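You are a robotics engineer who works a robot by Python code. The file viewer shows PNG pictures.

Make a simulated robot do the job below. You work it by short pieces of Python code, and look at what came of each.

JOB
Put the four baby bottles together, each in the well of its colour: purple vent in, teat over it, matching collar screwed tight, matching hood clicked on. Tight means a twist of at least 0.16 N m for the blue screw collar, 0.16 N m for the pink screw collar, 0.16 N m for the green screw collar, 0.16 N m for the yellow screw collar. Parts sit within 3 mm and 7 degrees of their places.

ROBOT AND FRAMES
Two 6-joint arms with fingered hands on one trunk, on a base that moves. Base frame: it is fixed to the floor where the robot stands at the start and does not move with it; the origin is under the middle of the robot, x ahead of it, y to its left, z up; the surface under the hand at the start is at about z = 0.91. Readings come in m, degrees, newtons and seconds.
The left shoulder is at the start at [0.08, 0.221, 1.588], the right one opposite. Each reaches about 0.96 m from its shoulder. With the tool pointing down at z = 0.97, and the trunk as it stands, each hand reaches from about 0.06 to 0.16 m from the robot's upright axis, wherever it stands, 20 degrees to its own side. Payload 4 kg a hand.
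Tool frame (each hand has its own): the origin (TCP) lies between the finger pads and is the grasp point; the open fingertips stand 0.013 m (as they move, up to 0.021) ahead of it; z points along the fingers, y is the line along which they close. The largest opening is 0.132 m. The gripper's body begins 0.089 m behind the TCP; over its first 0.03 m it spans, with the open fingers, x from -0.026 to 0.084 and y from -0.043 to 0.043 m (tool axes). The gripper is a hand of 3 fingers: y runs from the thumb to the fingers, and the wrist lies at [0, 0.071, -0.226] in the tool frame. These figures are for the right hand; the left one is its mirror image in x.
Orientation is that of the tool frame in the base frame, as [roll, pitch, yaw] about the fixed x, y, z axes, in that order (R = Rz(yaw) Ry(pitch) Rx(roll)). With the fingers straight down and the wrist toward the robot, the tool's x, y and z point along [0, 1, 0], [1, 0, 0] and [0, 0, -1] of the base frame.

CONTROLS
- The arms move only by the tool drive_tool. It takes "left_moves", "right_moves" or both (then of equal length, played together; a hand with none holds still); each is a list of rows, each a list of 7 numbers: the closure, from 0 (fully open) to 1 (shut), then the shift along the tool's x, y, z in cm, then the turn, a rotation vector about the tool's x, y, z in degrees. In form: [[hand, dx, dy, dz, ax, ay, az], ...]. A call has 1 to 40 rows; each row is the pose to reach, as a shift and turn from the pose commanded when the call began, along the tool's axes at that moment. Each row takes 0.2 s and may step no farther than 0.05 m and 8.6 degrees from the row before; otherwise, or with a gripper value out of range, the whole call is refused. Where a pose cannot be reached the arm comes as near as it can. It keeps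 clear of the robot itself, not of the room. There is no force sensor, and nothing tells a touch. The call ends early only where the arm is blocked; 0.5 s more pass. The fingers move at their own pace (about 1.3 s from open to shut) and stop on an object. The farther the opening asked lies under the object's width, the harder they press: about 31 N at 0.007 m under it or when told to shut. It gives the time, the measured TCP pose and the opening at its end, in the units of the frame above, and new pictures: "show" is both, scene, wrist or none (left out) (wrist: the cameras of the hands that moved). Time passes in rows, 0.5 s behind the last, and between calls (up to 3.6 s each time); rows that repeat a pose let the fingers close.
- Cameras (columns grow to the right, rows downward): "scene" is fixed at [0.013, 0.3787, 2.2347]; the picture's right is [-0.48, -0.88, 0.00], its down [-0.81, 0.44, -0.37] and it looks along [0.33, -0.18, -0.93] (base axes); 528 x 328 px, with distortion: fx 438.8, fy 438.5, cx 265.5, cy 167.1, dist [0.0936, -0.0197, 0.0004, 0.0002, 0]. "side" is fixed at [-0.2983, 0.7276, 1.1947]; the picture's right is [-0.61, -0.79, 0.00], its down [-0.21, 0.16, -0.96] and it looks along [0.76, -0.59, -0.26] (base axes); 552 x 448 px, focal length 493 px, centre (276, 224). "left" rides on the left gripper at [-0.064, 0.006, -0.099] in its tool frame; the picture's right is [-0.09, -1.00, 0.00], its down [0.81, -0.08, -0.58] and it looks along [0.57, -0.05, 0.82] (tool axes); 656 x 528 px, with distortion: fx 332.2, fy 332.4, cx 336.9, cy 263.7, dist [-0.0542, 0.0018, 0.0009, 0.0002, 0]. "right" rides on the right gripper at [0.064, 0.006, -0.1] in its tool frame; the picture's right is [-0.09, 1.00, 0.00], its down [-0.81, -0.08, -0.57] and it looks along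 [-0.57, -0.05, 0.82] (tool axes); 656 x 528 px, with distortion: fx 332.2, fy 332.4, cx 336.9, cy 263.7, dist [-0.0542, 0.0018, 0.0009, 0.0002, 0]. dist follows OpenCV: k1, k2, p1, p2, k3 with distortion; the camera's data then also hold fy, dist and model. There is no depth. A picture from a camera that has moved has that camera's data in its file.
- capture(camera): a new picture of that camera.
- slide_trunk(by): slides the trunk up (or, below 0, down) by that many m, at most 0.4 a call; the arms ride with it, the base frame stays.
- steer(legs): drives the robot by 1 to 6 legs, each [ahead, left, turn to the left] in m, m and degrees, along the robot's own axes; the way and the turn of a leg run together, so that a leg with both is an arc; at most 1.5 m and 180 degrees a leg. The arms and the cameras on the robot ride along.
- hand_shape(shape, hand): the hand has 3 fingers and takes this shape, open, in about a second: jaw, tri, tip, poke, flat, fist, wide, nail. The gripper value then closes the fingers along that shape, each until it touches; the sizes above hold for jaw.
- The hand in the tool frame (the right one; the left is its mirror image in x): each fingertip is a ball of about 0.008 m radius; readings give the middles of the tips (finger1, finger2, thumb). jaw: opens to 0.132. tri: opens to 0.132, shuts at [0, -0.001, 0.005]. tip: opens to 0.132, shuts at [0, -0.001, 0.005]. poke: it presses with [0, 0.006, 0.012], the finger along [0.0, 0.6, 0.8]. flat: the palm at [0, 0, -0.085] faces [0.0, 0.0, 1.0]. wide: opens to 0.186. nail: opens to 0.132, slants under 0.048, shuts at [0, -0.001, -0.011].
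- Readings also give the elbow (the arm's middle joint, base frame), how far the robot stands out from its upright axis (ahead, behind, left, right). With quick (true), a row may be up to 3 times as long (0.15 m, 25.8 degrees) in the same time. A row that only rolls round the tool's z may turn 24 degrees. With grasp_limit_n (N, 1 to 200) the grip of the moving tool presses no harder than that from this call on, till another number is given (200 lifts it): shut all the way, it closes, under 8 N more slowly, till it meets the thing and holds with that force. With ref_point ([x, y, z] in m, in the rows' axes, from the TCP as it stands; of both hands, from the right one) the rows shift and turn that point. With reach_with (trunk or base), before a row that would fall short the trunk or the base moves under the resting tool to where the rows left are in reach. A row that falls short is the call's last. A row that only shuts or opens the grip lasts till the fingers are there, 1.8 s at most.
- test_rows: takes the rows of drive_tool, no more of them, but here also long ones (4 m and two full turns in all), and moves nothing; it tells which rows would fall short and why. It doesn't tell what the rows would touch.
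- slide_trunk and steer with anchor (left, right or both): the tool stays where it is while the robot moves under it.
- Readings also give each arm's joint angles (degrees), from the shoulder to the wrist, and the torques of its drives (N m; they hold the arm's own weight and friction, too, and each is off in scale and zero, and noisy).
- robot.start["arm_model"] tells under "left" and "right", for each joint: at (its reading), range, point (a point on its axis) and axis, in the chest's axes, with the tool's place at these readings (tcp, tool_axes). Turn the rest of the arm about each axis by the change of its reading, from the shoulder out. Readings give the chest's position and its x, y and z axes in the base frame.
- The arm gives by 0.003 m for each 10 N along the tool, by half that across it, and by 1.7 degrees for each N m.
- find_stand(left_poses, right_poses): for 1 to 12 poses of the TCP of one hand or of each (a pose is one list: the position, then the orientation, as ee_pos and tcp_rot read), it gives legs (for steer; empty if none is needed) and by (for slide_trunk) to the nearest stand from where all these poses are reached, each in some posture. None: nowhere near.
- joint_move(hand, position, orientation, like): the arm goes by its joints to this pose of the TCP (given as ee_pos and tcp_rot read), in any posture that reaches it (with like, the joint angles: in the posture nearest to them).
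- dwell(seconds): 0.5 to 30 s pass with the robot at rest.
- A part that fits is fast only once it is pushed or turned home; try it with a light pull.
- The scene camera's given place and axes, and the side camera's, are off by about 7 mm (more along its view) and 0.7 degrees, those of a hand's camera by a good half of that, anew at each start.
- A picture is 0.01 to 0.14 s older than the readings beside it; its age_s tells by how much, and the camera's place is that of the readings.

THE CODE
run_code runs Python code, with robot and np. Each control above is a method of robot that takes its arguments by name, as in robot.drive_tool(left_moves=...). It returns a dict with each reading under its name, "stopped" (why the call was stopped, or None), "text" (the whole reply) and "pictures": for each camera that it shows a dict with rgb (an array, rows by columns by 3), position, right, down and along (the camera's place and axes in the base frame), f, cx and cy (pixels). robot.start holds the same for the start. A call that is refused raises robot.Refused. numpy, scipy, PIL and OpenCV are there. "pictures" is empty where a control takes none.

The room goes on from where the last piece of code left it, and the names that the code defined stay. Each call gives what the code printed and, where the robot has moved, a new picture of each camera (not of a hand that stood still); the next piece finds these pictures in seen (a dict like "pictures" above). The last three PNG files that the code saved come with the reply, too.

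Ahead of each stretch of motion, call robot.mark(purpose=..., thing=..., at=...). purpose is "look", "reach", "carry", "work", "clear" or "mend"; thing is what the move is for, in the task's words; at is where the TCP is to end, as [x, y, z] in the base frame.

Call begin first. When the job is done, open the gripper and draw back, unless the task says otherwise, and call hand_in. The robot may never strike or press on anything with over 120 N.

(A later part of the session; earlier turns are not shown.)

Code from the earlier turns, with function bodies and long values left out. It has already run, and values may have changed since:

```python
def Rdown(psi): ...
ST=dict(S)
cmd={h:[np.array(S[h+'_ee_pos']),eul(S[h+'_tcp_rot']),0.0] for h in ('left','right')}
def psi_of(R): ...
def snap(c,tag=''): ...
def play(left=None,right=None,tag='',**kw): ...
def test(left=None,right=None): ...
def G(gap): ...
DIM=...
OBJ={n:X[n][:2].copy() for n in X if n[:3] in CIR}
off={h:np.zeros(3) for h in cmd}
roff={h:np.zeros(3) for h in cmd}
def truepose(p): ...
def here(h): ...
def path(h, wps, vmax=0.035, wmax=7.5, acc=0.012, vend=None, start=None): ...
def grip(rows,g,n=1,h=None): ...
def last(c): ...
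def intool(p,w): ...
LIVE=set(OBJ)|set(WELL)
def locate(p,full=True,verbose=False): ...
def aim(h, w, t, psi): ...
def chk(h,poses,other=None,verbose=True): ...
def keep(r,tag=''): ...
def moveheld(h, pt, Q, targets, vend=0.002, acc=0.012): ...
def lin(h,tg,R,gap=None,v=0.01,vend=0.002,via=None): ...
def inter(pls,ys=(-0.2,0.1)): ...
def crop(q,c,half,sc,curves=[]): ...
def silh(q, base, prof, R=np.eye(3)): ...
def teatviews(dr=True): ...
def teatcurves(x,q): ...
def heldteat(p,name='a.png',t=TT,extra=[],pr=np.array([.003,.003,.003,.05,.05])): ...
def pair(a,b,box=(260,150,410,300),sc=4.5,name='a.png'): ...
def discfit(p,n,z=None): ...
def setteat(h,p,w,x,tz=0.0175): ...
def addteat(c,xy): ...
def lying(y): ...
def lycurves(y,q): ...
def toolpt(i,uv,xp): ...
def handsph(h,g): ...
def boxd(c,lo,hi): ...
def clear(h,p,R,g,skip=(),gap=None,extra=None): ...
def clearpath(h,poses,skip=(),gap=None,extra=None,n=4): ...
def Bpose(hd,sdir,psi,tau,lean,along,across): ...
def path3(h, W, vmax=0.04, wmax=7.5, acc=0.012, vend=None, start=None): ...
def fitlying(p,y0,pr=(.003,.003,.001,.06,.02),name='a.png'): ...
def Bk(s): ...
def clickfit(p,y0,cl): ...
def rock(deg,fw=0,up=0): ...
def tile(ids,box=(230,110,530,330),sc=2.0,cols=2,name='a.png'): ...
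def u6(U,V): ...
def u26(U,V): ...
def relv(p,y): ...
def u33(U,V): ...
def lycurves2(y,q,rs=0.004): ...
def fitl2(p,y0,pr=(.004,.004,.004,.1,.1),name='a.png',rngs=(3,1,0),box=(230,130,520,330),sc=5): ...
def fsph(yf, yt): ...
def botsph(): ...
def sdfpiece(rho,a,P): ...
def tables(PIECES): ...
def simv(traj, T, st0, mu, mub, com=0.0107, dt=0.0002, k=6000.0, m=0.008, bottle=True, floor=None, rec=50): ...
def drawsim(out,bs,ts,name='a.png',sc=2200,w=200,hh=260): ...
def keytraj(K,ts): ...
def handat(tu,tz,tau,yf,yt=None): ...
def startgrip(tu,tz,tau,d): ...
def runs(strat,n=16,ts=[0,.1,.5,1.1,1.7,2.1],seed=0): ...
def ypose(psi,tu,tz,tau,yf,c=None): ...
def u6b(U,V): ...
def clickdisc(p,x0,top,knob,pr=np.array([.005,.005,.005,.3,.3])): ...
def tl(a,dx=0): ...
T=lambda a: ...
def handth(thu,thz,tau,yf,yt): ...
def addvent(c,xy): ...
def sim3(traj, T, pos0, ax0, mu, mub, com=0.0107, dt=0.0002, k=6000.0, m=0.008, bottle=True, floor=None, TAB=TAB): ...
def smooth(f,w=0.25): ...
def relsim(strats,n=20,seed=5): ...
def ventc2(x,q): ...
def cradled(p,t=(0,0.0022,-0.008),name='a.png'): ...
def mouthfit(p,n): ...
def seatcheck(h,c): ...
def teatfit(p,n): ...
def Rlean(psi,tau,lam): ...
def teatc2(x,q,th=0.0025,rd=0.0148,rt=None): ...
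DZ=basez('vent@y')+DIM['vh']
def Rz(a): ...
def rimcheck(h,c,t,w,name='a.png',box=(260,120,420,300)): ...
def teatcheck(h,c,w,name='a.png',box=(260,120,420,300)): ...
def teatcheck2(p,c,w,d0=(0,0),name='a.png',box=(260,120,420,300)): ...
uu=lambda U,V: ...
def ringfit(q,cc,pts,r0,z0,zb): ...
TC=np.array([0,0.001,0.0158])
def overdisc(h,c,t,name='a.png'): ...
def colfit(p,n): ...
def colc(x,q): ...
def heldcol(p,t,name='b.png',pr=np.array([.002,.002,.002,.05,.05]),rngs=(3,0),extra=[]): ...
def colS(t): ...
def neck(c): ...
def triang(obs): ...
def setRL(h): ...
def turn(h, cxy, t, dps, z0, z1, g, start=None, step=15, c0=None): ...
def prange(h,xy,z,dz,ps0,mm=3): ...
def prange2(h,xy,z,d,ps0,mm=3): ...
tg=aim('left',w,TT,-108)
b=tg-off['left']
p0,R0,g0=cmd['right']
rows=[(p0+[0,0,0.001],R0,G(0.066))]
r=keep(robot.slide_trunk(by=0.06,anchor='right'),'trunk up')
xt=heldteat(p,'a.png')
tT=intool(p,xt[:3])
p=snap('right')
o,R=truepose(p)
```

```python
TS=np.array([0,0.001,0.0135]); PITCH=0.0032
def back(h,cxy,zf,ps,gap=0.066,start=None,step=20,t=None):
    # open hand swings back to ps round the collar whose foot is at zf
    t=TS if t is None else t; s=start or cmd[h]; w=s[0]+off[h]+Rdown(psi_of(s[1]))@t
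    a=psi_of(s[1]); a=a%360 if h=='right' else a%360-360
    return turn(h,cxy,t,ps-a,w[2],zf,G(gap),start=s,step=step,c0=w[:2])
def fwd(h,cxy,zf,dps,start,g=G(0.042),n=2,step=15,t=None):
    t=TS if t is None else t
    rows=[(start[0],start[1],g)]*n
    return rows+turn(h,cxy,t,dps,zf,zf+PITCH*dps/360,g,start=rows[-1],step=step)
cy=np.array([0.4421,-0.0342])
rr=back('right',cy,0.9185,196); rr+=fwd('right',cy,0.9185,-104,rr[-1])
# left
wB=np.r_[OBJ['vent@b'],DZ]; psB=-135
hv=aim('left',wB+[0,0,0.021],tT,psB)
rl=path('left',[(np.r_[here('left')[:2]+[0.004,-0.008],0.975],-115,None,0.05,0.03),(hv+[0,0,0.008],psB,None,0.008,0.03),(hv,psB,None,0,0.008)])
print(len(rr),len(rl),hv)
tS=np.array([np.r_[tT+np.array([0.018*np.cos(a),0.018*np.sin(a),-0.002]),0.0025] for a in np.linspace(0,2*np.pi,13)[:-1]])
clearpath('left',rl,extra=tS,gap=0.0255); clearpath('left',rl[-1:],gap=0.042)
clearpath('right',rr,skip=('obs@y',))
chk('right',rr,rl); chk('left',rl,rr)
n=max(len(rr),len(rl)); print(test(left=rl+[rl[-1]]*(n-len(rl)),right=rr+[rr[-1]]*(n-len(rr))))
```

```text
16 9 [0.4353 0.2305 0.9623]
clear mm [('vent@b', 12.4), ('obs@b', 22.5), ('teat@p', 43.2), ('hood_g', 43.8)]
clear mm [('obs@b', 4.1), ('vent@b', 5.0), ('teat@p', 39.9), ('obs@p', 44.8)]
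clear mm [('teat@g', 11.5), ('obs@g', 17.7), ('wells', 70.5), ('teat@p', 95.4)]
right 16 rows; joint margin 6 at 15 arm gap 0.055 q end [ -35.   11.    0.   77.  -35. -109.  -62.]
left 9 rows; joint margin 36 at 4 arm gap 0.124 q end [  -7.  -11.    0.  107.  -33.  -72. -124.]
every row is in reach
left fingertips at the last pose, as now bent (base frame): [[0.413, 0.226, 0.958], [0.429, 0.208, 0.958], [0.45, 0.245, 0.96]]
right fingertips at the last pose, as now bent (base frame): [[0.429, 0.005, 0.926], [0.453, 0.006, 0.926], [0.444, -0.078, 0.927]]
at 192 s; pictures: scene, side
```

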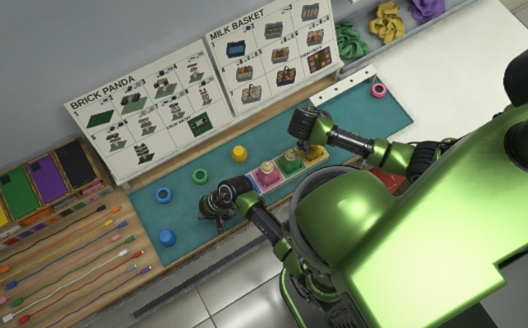

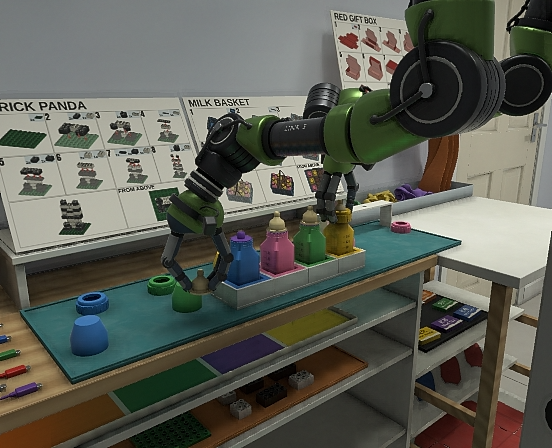

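```python
robot.mark(purpose='carry',thing='teat for the blue bottle',at=[float(v) for v in hv])
rr=back('right',cy,0.9185,196,step=14)
r=play(left=rl,right=rr,tag='teatB hover, y back')
p=snap('right'); locate(p,False); o,R=truepose(p); xc=heldcol(p,R.T@(np.array([0.442,-0.0342,0.9185])-o),'b.png')
p,xt,xw=overdisc('left','b',tT,'a.png')
```

```text
left pos [0.4361 0.2302 0.9629] psi -135.00 err mm [-0.4 -1.9  0.5] deg [0.19 0.01 0.14] gap 0.0254 q [-7.8, -11.5, 0.0, 107.3, -33.1, -71.8, -123.5] tq [0.06, 3.83, 0.14, 9.15, -0.5, 0.34, -0.17]
right pos [ 0.4436 -0.0349  0.9332] psi -164.10 err mm [-3.3 -2.4  3.4] deg [-0.21 -0.33 -0.1 ] gap 0.0656 q [-29.8, -6.4, 0.0, 97.6, -11.7, -52.6, -162.5] tq [0.34, 9.17, 1.11, 7.87, -0.25, 0.53, 0.14]
pic 175 PC [-0.1  0.2 -0.3] [0.04 0.11 0.16] used ['col_b', 'col_g', 'hood_b', 'hood_g', 'hood_y', 'teat@g', 'teat@p'] dropped ['vent@b']
right true [ 0.4438 -0.0341  0.9333] off mm [-3.1 -1.6  3.5] rot [-0.07 -0.2   0.09]
fit rms px [(0, 52, 0.58), (1, 53, 0.4), (2, 32, 0.43)]
collar foot [ 0.4422 -0.0345  0.9183] tilt [-0.36 -0.27] in tool [-0.0002  0.0016  0.0149]
pic 176 PC [-0.9 -0.1  0.2] [ 0.01 -0.07 -0.06] used ['col_g', 'hood_g', 'hood_y'] dropped []
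left true [0.4358 0.2309 0.9629] off mm [-0.7 -1.3  0.4] rot [ 0.2  -0.04  0.11]
fit rms px [(0, 15, 2.32), (1, 28, 0.25), (2, 26, 0.24), (3, 19, 0.39)]
teat [0.4343 0.2294 0.9466] [ 1.3026 -0.177 ] [0.0001 0.0022 0.0163]
fit rms px [(0, 10, 0.37), (1, 19, 0.37)]
disc [0.4342 0.2288 0.9254] [0.4336 0.2291] [0.4321 0.2298]
at 195 s; pictures: scene, right, left, side, b.png, a.png
```

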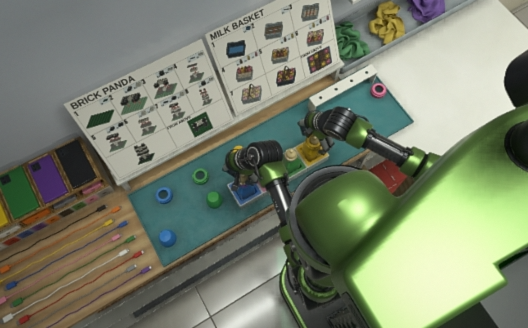

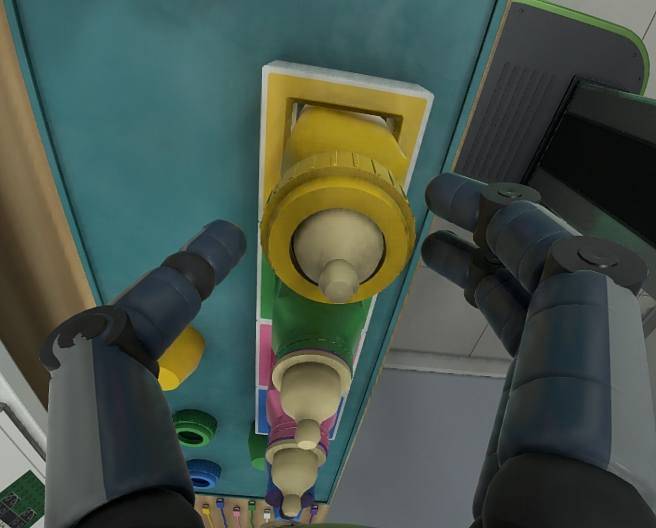

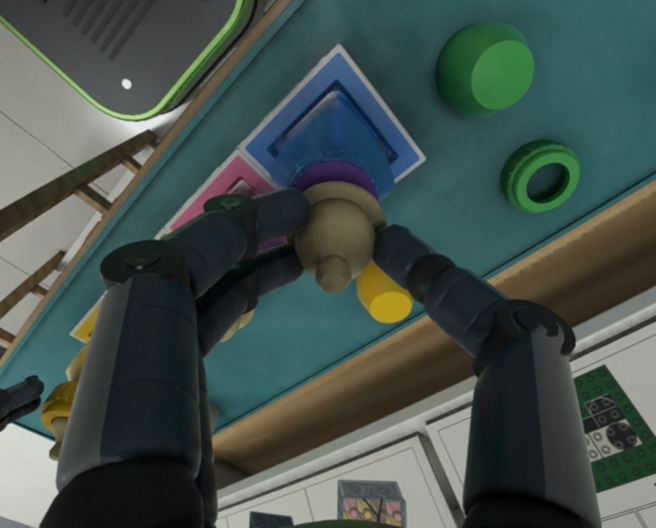

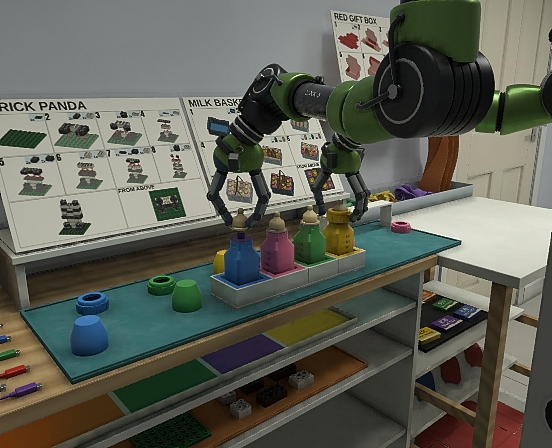

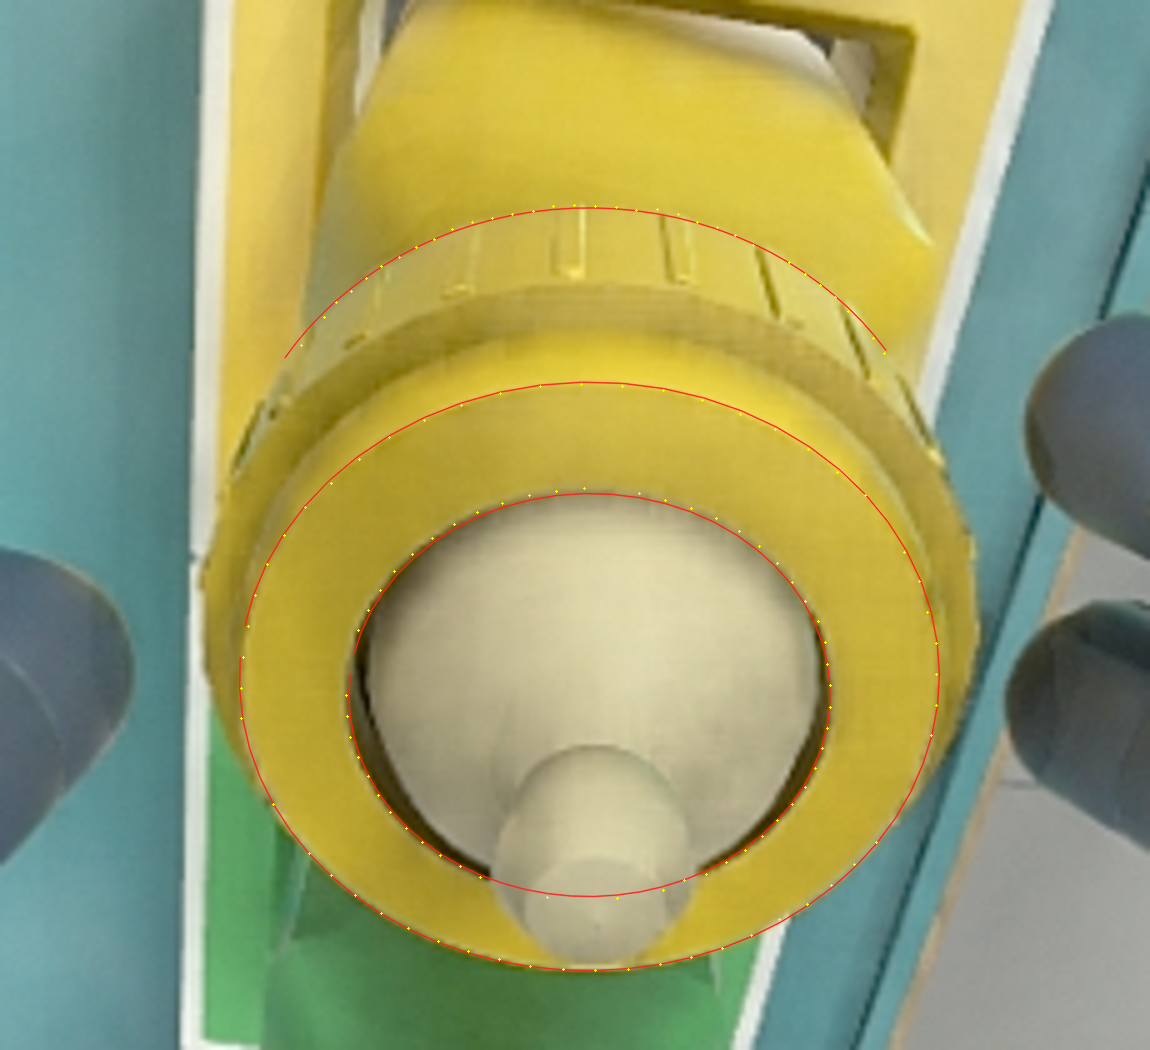

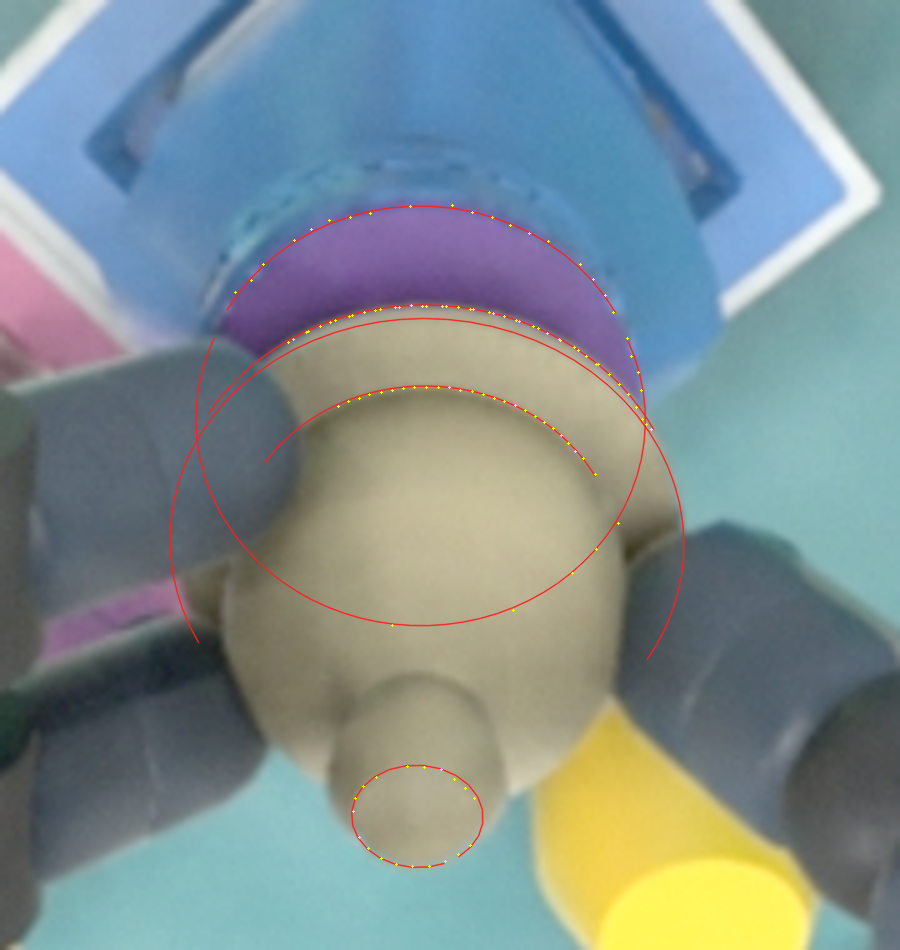

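```python
tT=intool(p,xt[:3]); wB=np.array([0.4332,0.2293,DZ])
rl=moveheld('left',xt[:3],np.eye(3),[(wB+[0,0,0.012],0.004),(wB+[0,0,0.0002],0.003)])
cy=np.array([0.4422,-0.0344])
s=cmd['right']; s0=(np.r_[cy,0.9183]-Rdown(196)@TS-off['right'],s[1],s[2])
rr=[s0]+fwd('right',cy,0.9183,-104,s0)
print(len(rl),len(rr))
robot.mark(purpose='work',thing='yellow screw collar',at=[float(v) for v in rr[-1][0]+off['right']])
r=play(left=rl,right=rr,tag='teatB down, y stroke2')
p=snap('right'); locate(p,False); xc=heldcol(p,TS,'b.png')
p,f=rimcheck('left','b',tT,wB,'a.png')
```

```text
7 11
left pos [0.4341 0.2321 0.943 ] psi -135.00 err mm [-1.3  0.1  2. ] deg [-0.1  -0.14  0.14] gap 0.0258 q [-7.8, -11.7, 0.0, 104.2, -33.6, -69.0, -121.5] tq [-0.17, 3.24, -0.13, 7.86, -0.47, 0.47, -0.11]
right pos [ 0.4412 -0.0358  0.9299] psi 91.90 err mm [-4.2 -2.   2.5] deg [ 0.24 -0.14 -0.1 ] gap 0.0477 q [-35.6, 9.4, 0.0, 79.1, -34.7, -109.6, -62.0] tq [0.39, 12.45, 0.53, 6.5, -0.39, -0.53, 0.09]
pic 177 PC [-0.3  0.6 -0.1] [ 0.   -0.05 -0.01] used ['hole1', 'hole3', 'teat@g'] dropped []
right true [ 0.4411 -0.0352  0.9298] off mm [-4.2 -1.4  2.4] rot [ 0.27 -0.13 -0.11]
fit rms px [(0, 44, 0.51), (1, 39, 0.44), (2, 30, 0.3)]
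collar foot [ 0.4411 -0.034   0.9173] tilt [-0.08 -0.1 ] in tool [0.     0.0012 0.0125]
pic 178 PC [-0.1 -0.8 -0.5] [ 0.04 -0.02  0.  ] used ['col_g', 'hood_g', 'hood_y'] dropped []
left true [0.4343 0.2312 0.9428] off mm [-1.  -0.8  1.7] rot [-0.01 -0.11  0.12]
teat foot rel disc mm [-0.3  0.4  1.5]
at 197 s; pictures: scene, right, left, side, b.png, a.png
```

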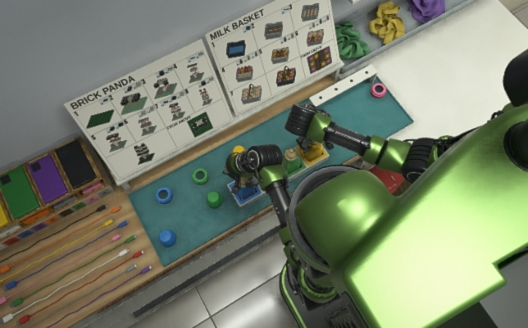

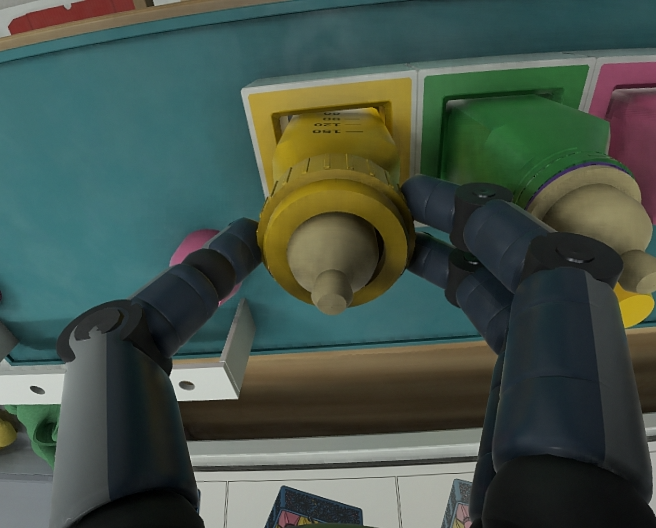

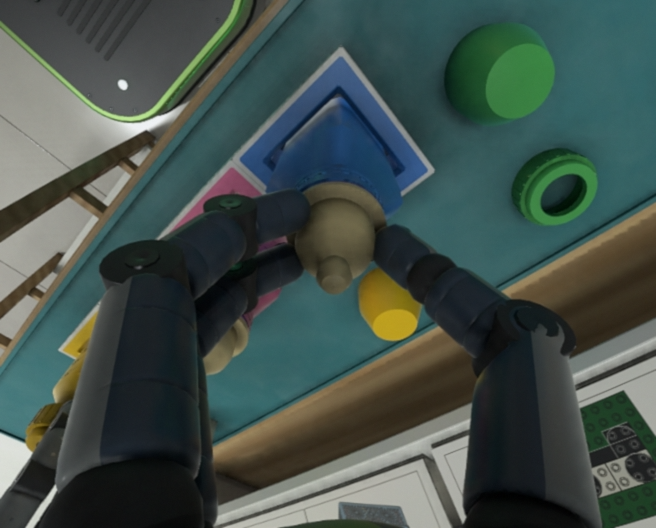

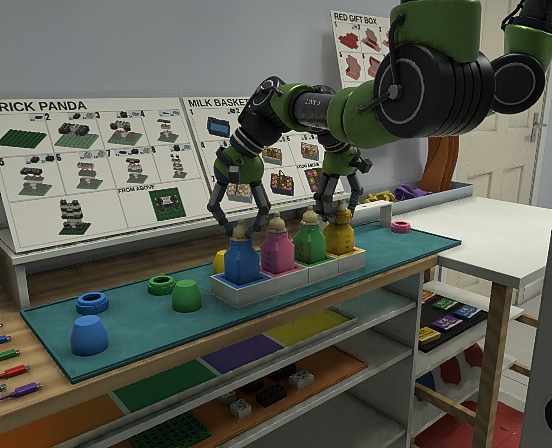

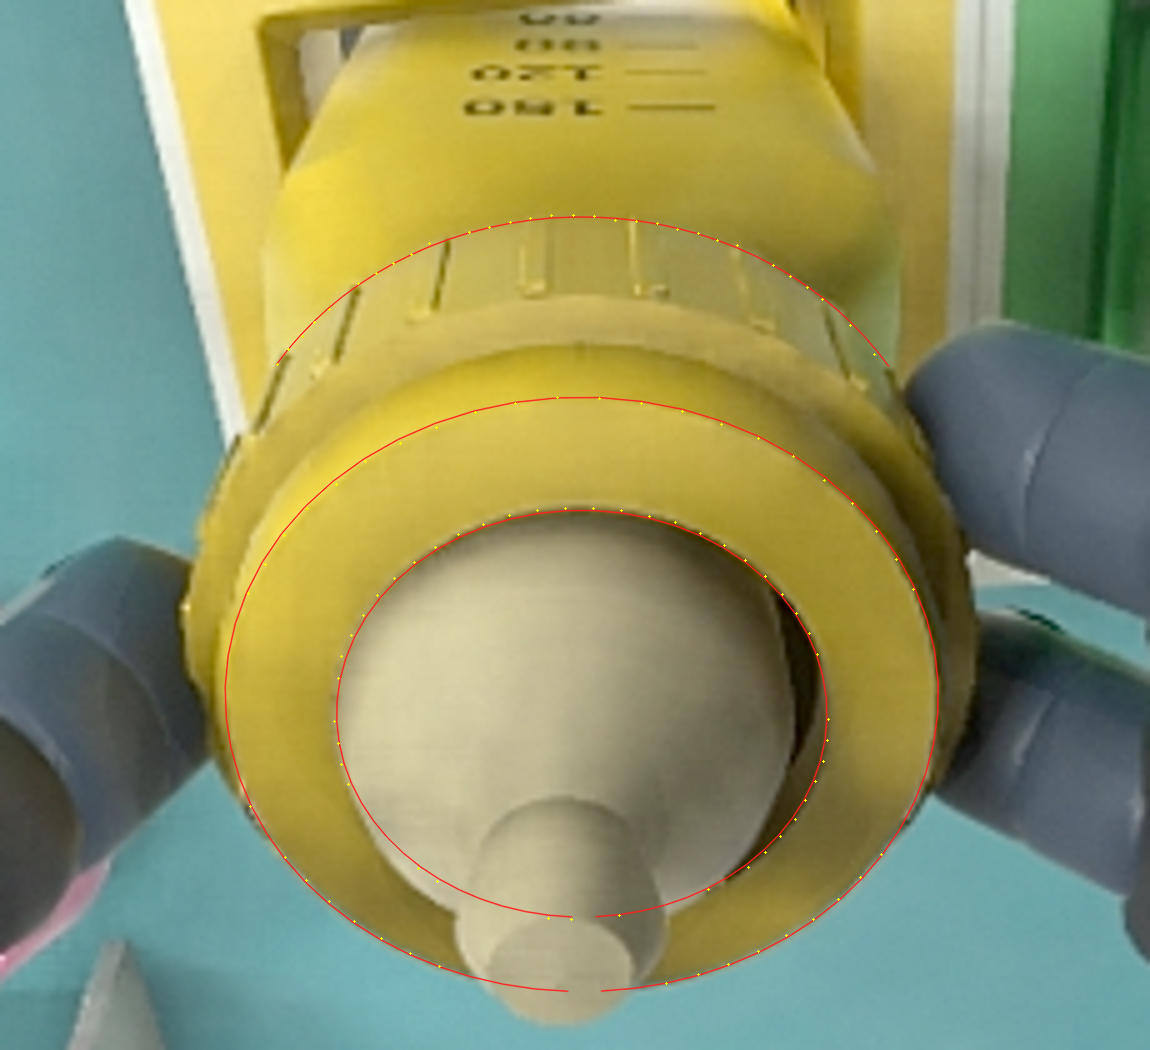

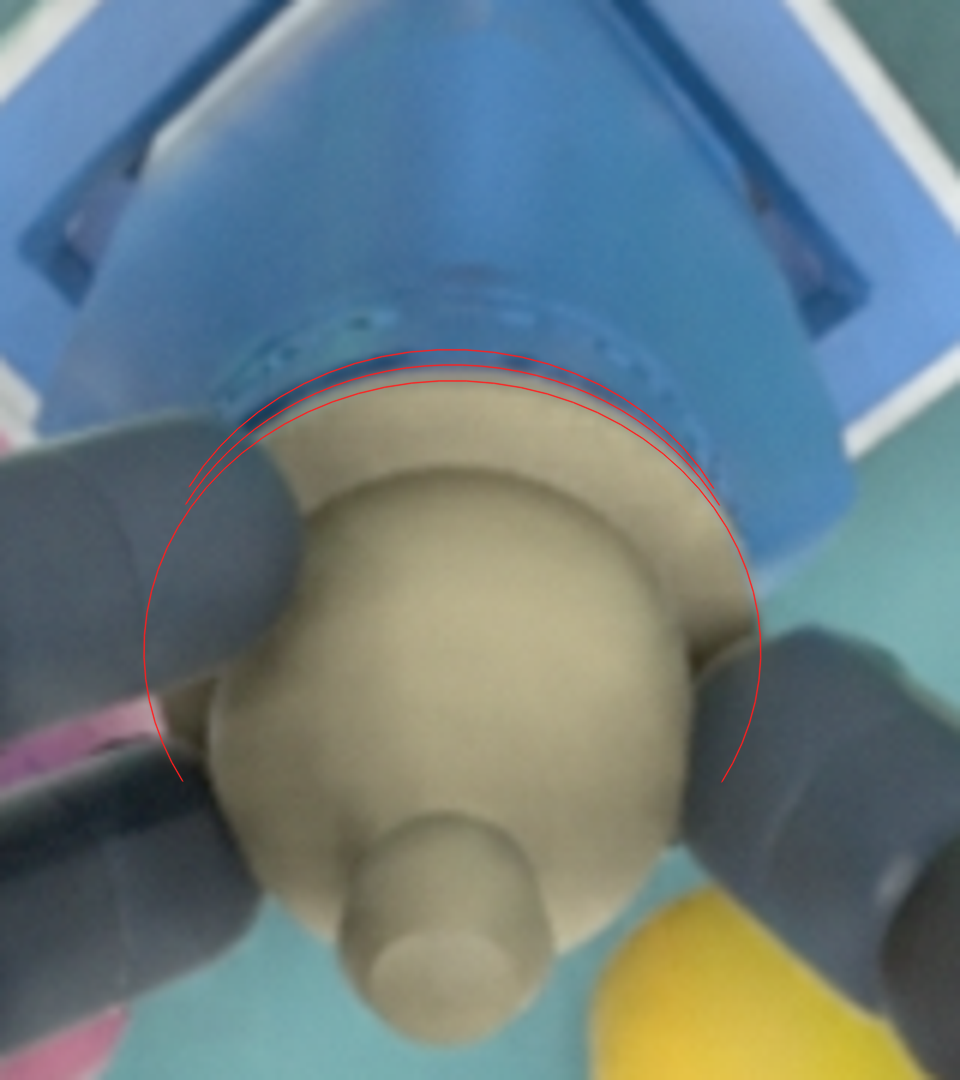

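```python
robot.mark(purpose='clear',thing='teat on the blue bottle',at=[float(v) for v in here('left')+[0,0,-0.0013]])
p0,R0,g0=cmd['left']; b=p0+[0.0,-0.0002,-0.0014]
rl=[(b,R0,g0),(b,R0,G(0.042))]
s=cmd['right']; rr=[tuple(s),(s[0],s[1],G(0.066))]
t0=ST['time']; r=play(left=rl,right=rr,tag='teatB release'); print('dt',ST['time']-t0)
p=snap('left'); LIVE.discard('vent@b'); locate(p,False); x=teatcheck2(p,'b',np.r_[OBJ['vent@b'],DZ]); addteat('b',x)
p=snap('right'); locate(p,False); xc=heldcol(p,TS,'b.png')
```

```text
left pos [0.4334 0.2319 0.94  ] psi -135.00 err mm [-2.   0.1  0.4] deg [ 0.11 -0.07  0.14] gap 0.0425 q [-7.8, -11.8, 0.0, 103.8, -33.8, -68.5, -121.1] tq [-0.61, 3.65, -0.01, 9.01, -0.59, 0.34, -0.15]
right pos [ 0.441  -0.0358  0.9302] psi 92.00 err mm [-4.4 -2.   2.8] deg [ 0.24 -0.04  0.  ] gap 0.0652 q [-35.7, 9.4, 0.0, 79.0, -34.8, -109.7, -62.1] tq [-1.86, 11.73, 1.22, 7.08, -0.32, 0.06, 0.03]
dt 1.6999999999999886
pic 179 PC [ 0.4 -1.2  0.7] [-0.05 -0.05 -0.03] used ['col_g', 'hood_g', 'hood_y'] dropped []
left true [0.4337 0.231  0.9403] off mm [-1.7 -0.8  0.6] rot [ 0.11 -0.15  0.13]
fit rms px [(0, 24, 1.03), (1, 35, 0.31), (2, 34, 0.12), (3, 14, 0.29)]
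teat [0.4331 0.2287 0.9263] rel disc [-0.5 -0.5  1.3] rel mouth [ 1.  -1.2] [0.492  1.7813]
pic 180 PC [-0.1  1.2  1.9] [ 0.02  0.44 -0.13] used ['hole1', 'hole3', 'teat@g'] dropped []
right true [ 0.4411 -0.0345  0.9321] off mm [-4.3 -0.7  4.7] rot [ 0.24  0.44 -0.13]
fit rms px [(0, 44, 0.63), (1, 46, 0.46), (2, 31, 0.33)]
collar foot [ 0.4418 -0.0335  0.9191] tilt [0.23 0.83] in tool [-0.0009  0.001   0.013 ]
at 199 s; pictures: scene, right, left, side, a.png, b.png
```

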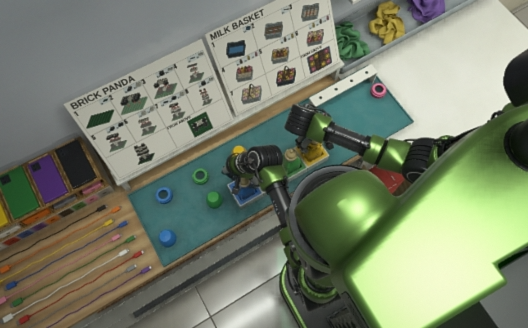

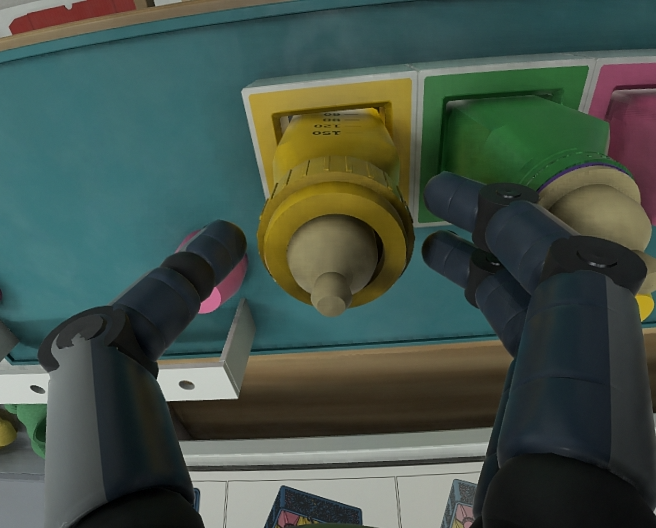

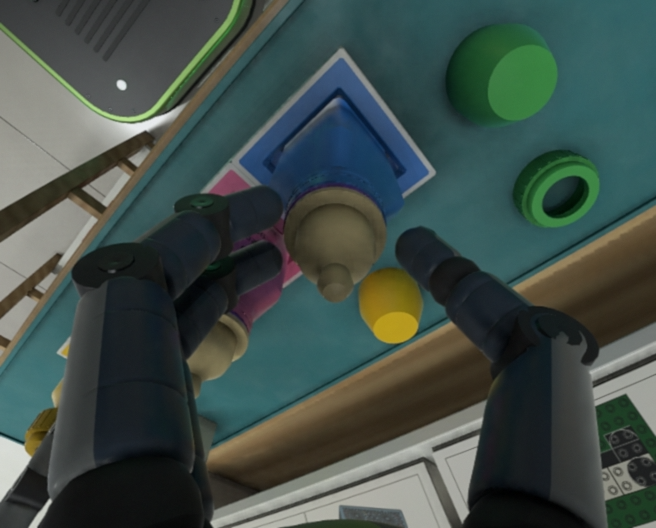

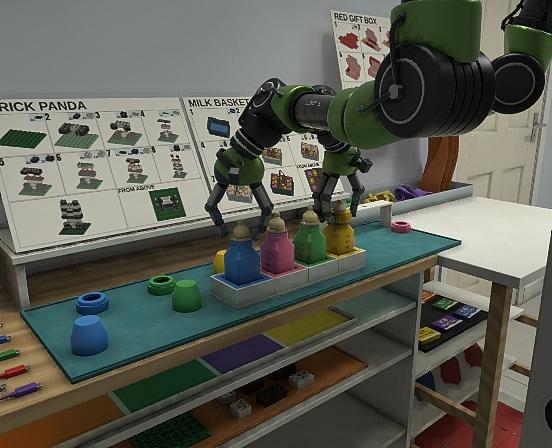

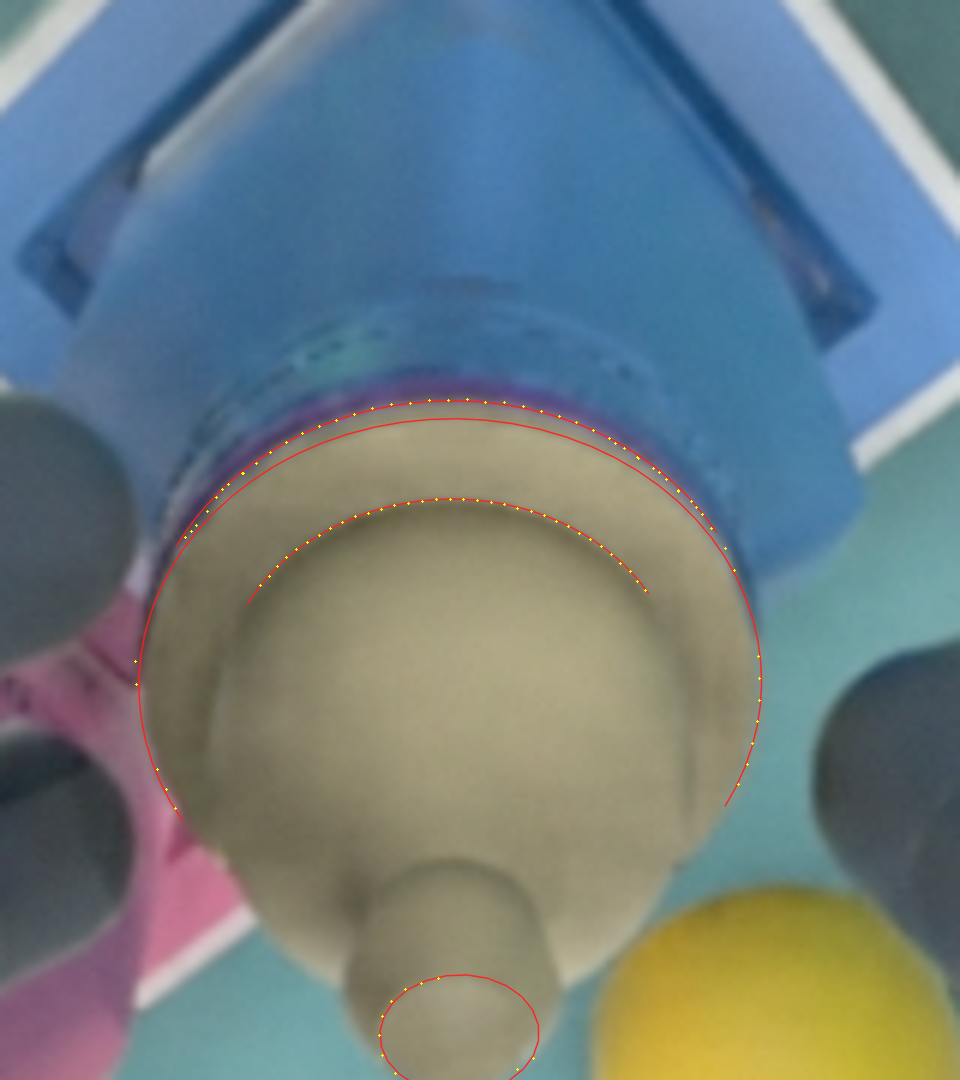

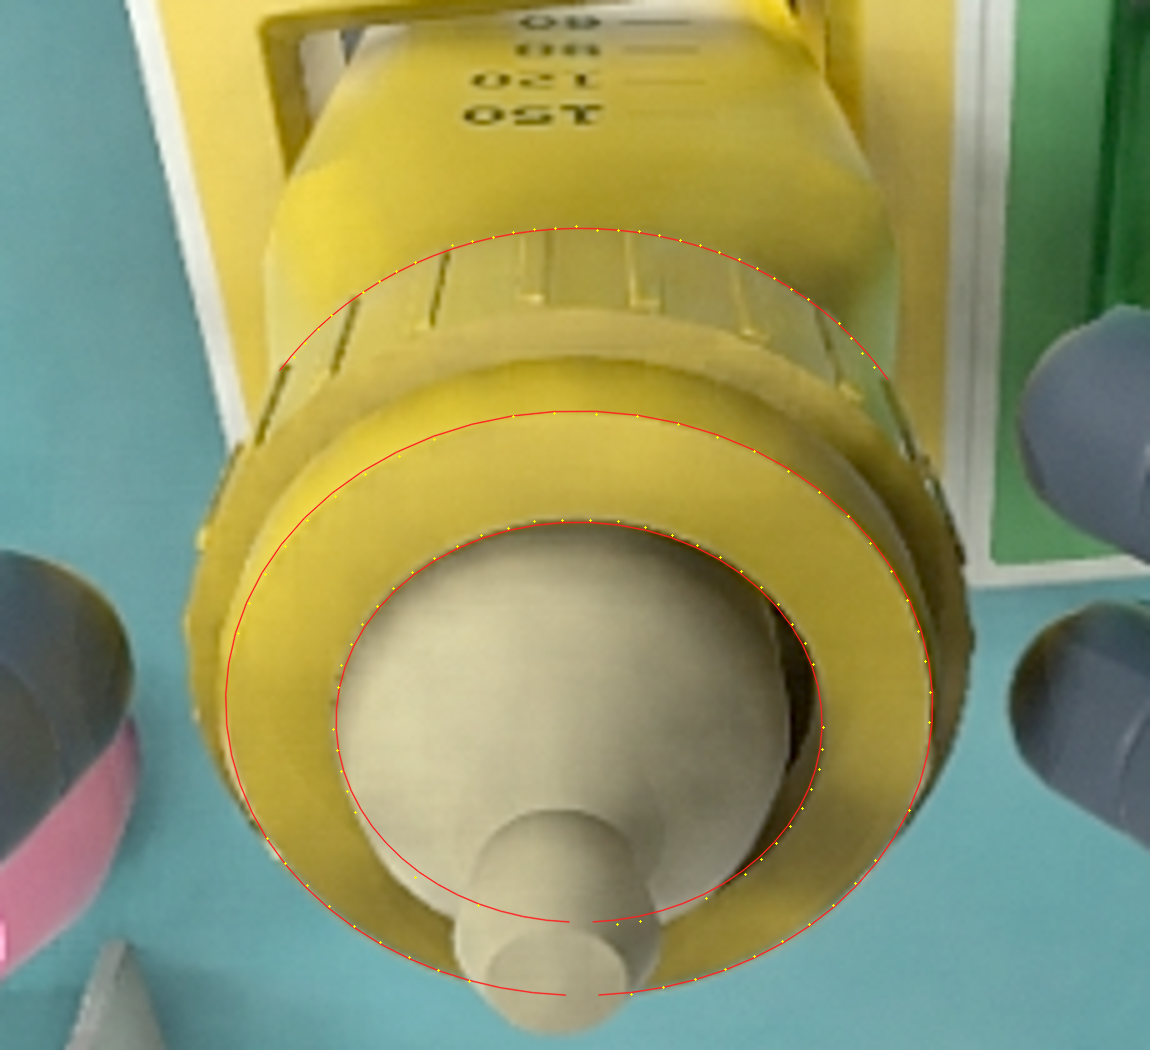

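```python
def rawsync(h):
    q=last(h); o,R=q[h+'_pose']; off[h]=o-cmd[h][0]; print(h,'raw',o,'off',np.round(1e3*off[h],1))
off['right']=np.array([-0.0037,-0.0015,0.0029]); roff['right']=np.radians([0.1,-0.1,0])
TS=np.array([0,0.001,0.013]); zy=0.9172; cy=np.array([0.442,-0.0343])
rr=back('right',cy,zy,196,step=16); rr+=fwd('right',cy,zy,-104,rr[-1],n=3)
psC=-118; gB=aim('left',np.r_[OBJ['col_b'],DIM['Z0']],TC,psC); a=here('left')
rl=path('left',[(a+[0,0,0.058],-135,0.046,0.025,0.025),(np.r_[gB[:2]-[0.03,0.04],0.965],psC,0.065,0.08,0.04),(gB+[0,0,0.035],psC,0.065,0,0.03)])
print(len(rr),len(rl),gB)
clearpath('left',rl); chk('right',rr,rl); chk('left',rl,rr)
sv=cmd['left']; cmd['left']=list(rl[-1]); r2=lin('left',gB,Rdown(psC)); clearpath('left',r2,skip=('col_b',)); chk('left',r2); cmd['left']=sv
n=max(len(rr),len(rl)); print(test(left=rl+[rl[-1]]*(n-len(rl)),right=rr+[rr[-1]]*(n-len(rr))))
print(test(left=rl+r2))
```

```text
19 15 [0.5552 0.4755 0.8247]
clear mm [('teat@b', 4.9), ('obs@b', 9.3), ('col_b', 22.4), ('shelf', 29.5)]
right 19 rows; joint margin 6 at 18 arm gap 0.053 q end [ -35.   11.    0.   76.  -35. -109.  -62.]
left 15 rows; joint margin 36 at 3 arm gap 0.053 q end [  23.   22.    0.   49.  -35.  -44. -121.]
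clear mm [('mat', 2.7), ('shelf', 29.5), ('board', 33.4), ('col_g', 52.2)]
left 4 rows; joint margin 31 at 3 arm gap 0.197 q end [  23.   28.    0.   33.  -44.  -36. -111.]
every row is in reach
left fingertips at the last pose, as now bent (base frame): [[0.531, 0.455, 0.855], [0.552, 0.444, 0.855], [0.57, 0.502, 0.856]]
right fingertips at the last pose, as now bent (base frame): [[0.428, 0.005, 0.923], [0.452, 0.006, 0.923], [0.443, -0.078, 0.925]]
every row is in reach
left fingertips at the last pose, as now bent (base frame): [[0.531, 0.455, 0.82], [0.552, 0.444, 0.82], [0.57, 0.502, 0.821]]
at 199 s; pictures: scene, side
```

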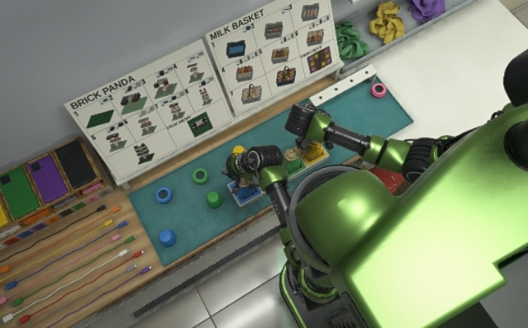

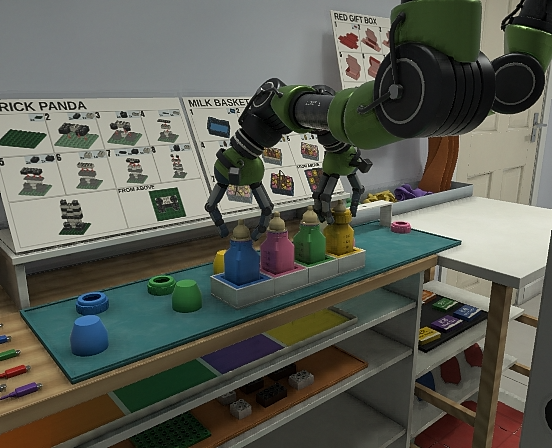

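```python
robot.mark(purpose='reach',thing='blue screw collar',at=[float(v) for v in gB])
r=play(left=rl,right=rr,tag='to col_b, y stroke3')
p=snap('right'); xc=heldcol(p,TS,'b.png'); rawsync('right')
p=snap('left'); locate(p,False); wb=colfit(p,'col_b')
```

```text
left pos [0.555  0.4752 0.8595] psi -118.10 err mm [-1.9 -1.2  0.4] deg [0.12 0.3  0.03] gap 0.0638 q [23.3, 20.4, 0.0, 51.5, -35.1, -44.5, -122.0] tq [-0.41, 13.42, 0.16, 8.31, -0.39, 0.18, -0.22]
right pos [ 0.4436 -0.0357  0.9288] psi 91.90 err mm [-2.1 -1.9  2.4] deg [ 0.14 -0.05 -0.1 ] gap 0.0484 q [-35.6, 9.5, 0.0, 78.8, -34.8, -109.5, -61.9] tq [0.07, 13.3, 1.37, 7.05, -0.2, -0.11, 0.29]
fit rms px [(0, 38, 0.63), (1, 40, 0.44), (2, 30, 0.37)]
collar foot [ 0.4426 -0.034   0.9162] tilt [-0.01  0.5 ] in tool [0.0003 0.0013 0.0125]
right raw [ 0.4429 -0.0353  0.9287] off [-2.8 -1.5  2.3]
pic 182 PC [ 0.5 -0.9 -0.4] [ 0.01  0.01 -0.  ] used ['col_b'] dropped []
left true [0.5553 0.4739 0.8594] off mm [-1.6 -2.4  0.4] rot [0.13 0.24 0.06]
col_b seen at [0.5548 0.4747] pts [56, 43] rms 0.17 map [0.5548 0.4747]
at 203 s; pictures: scene, right, left, side, b.png
```

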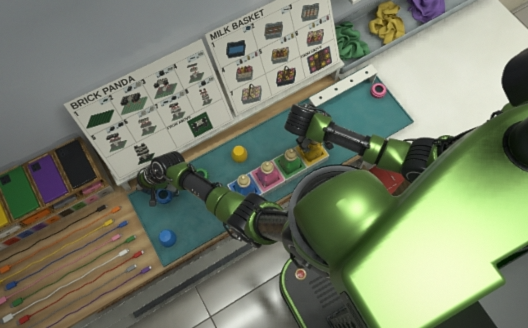

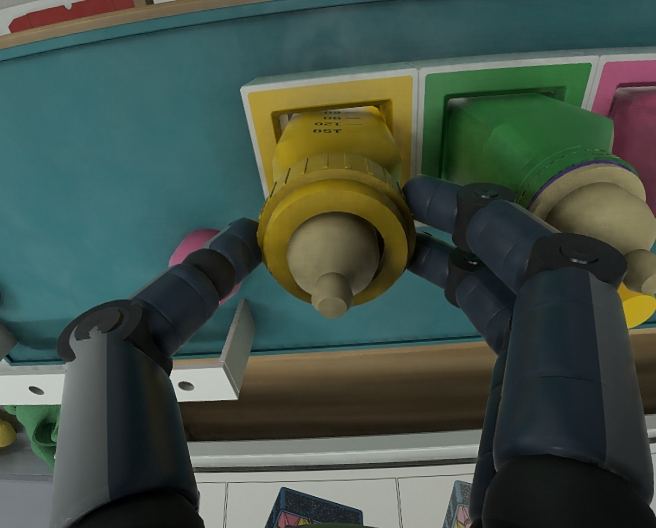

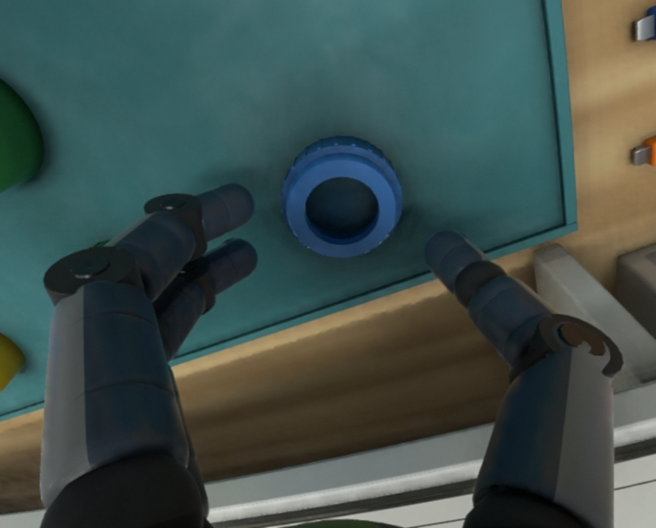

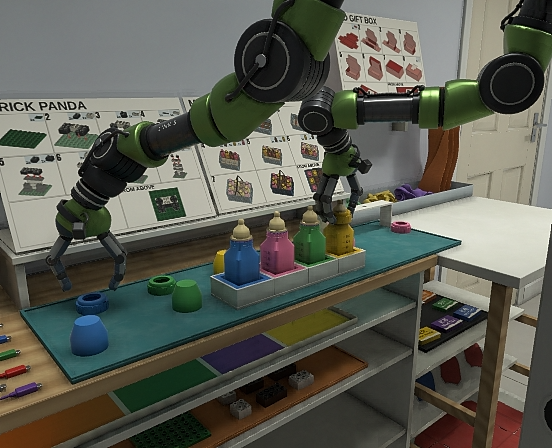

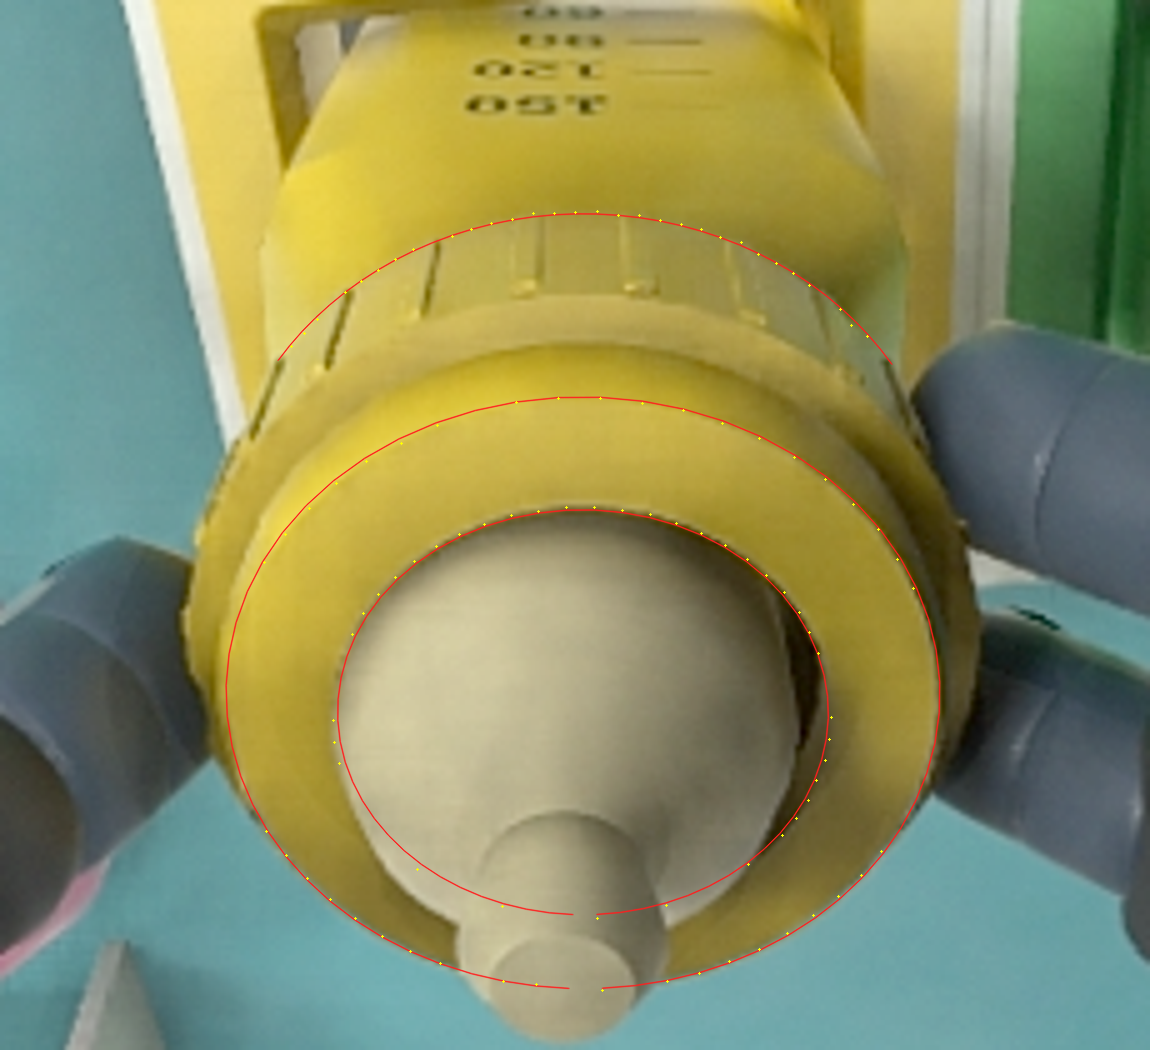

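```python
def opn(h,gap=0.066,start=None):
    s=start or cmd[h]; return [(s[0],s[1],G(gap))]
def pad(rows,n,front=None):
    return ([tuple(front)]*(n-len(rows))+rows) if front is not None else rows+[rows[-1]]*(n-len(rows))
off['right']=np.array([-0.0033,-0.0015,0.0028]); zy=0.9162
rr=opn('right'); rr+=back('right',cy,zy,196,start=rr[-1],step=16)
gB=aim('left',np.r_[wb[:2],DIM['Z0']],TC,psC)
rl=[tuple(cmd['left'])]+lin('left',gB,Rdown(psC),v=0.006,via=0.6)
n=max(len(rl),len(rr)); print(len(rl),len(rr)); rl=pad(rl,n); rr=pad(rr,n)
rl=grip(rl,G(0.042)); rr=grip(rr,G(0.042))
robot.mark(purpose='reach',thing='blue screw collar',at=[float(v) for v in gB])
t0=ST['time']; r=play(left=rl,right=rr,tag='grip col_b, y back',grasp_limit_n=9); print('dt',ST['time']-t0)
p=snap('right'); xc=heldcol(p,TS,'b.png'); rawsync('right')
p=snap('left'); LIVE.discard('col_b'); rawsync('left'); xb=heldcol(p,TC,'a.png'); tB=intool(p,xb[:3])
```

```text
7 9
left pos [0.5553 0.4779 0.8249] psi -118.10 err mm [-1.6 -0.1  0.6] deg [-0.14  0.16 -0.04] gap 0.0484 q [23.9, 25.5, 0.0, 36.6, -41.6, -36.2, -113.3] tq [-0.05, 14.85, 0.13, 7.46, -0.37, 0.2, -0.18]
right pos [ 0.4423 -0.0335  0.9287] psi -164.00 err mm [-4.  -1.   2.3] deg [ 0.25 -0.09  0.  ] gap 0.0484 q [-29.8, -6.6, 0.0, 97.2, -11.5, -51.9, -162.4] tq [-1.33, 7.1, 1.2, 8.14, 0.01, 0.57, 0.1]
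dt 4.400000000000006
fit rms px [(0, 29, 0.36), (1, 35, 0.29), (2, 29, 0.3)]
collar foot [ 0.4409 -0.0343  0.9162] tilt [-0.42 -0.22] in tool [0.0005 0.0016 0.0131]
right raw [ 0.4422 -0.0334  0.9293] off [-4.1 -0.8  2.9]
left raw [0.5553 0.4783 0.8246] off [-1.6  0.4  0.3]
fit rms px [(0, 58, 0.17), (1, 45, 0.23), (2, 34, 0.29)]
collar foot [0.5546 0.4769 0.8099] tilt [0.69 0.31] in tool [0.     0.0015 0.0148]
at 208 s; pictures: scene, right, left, side, b.png, a.png
```

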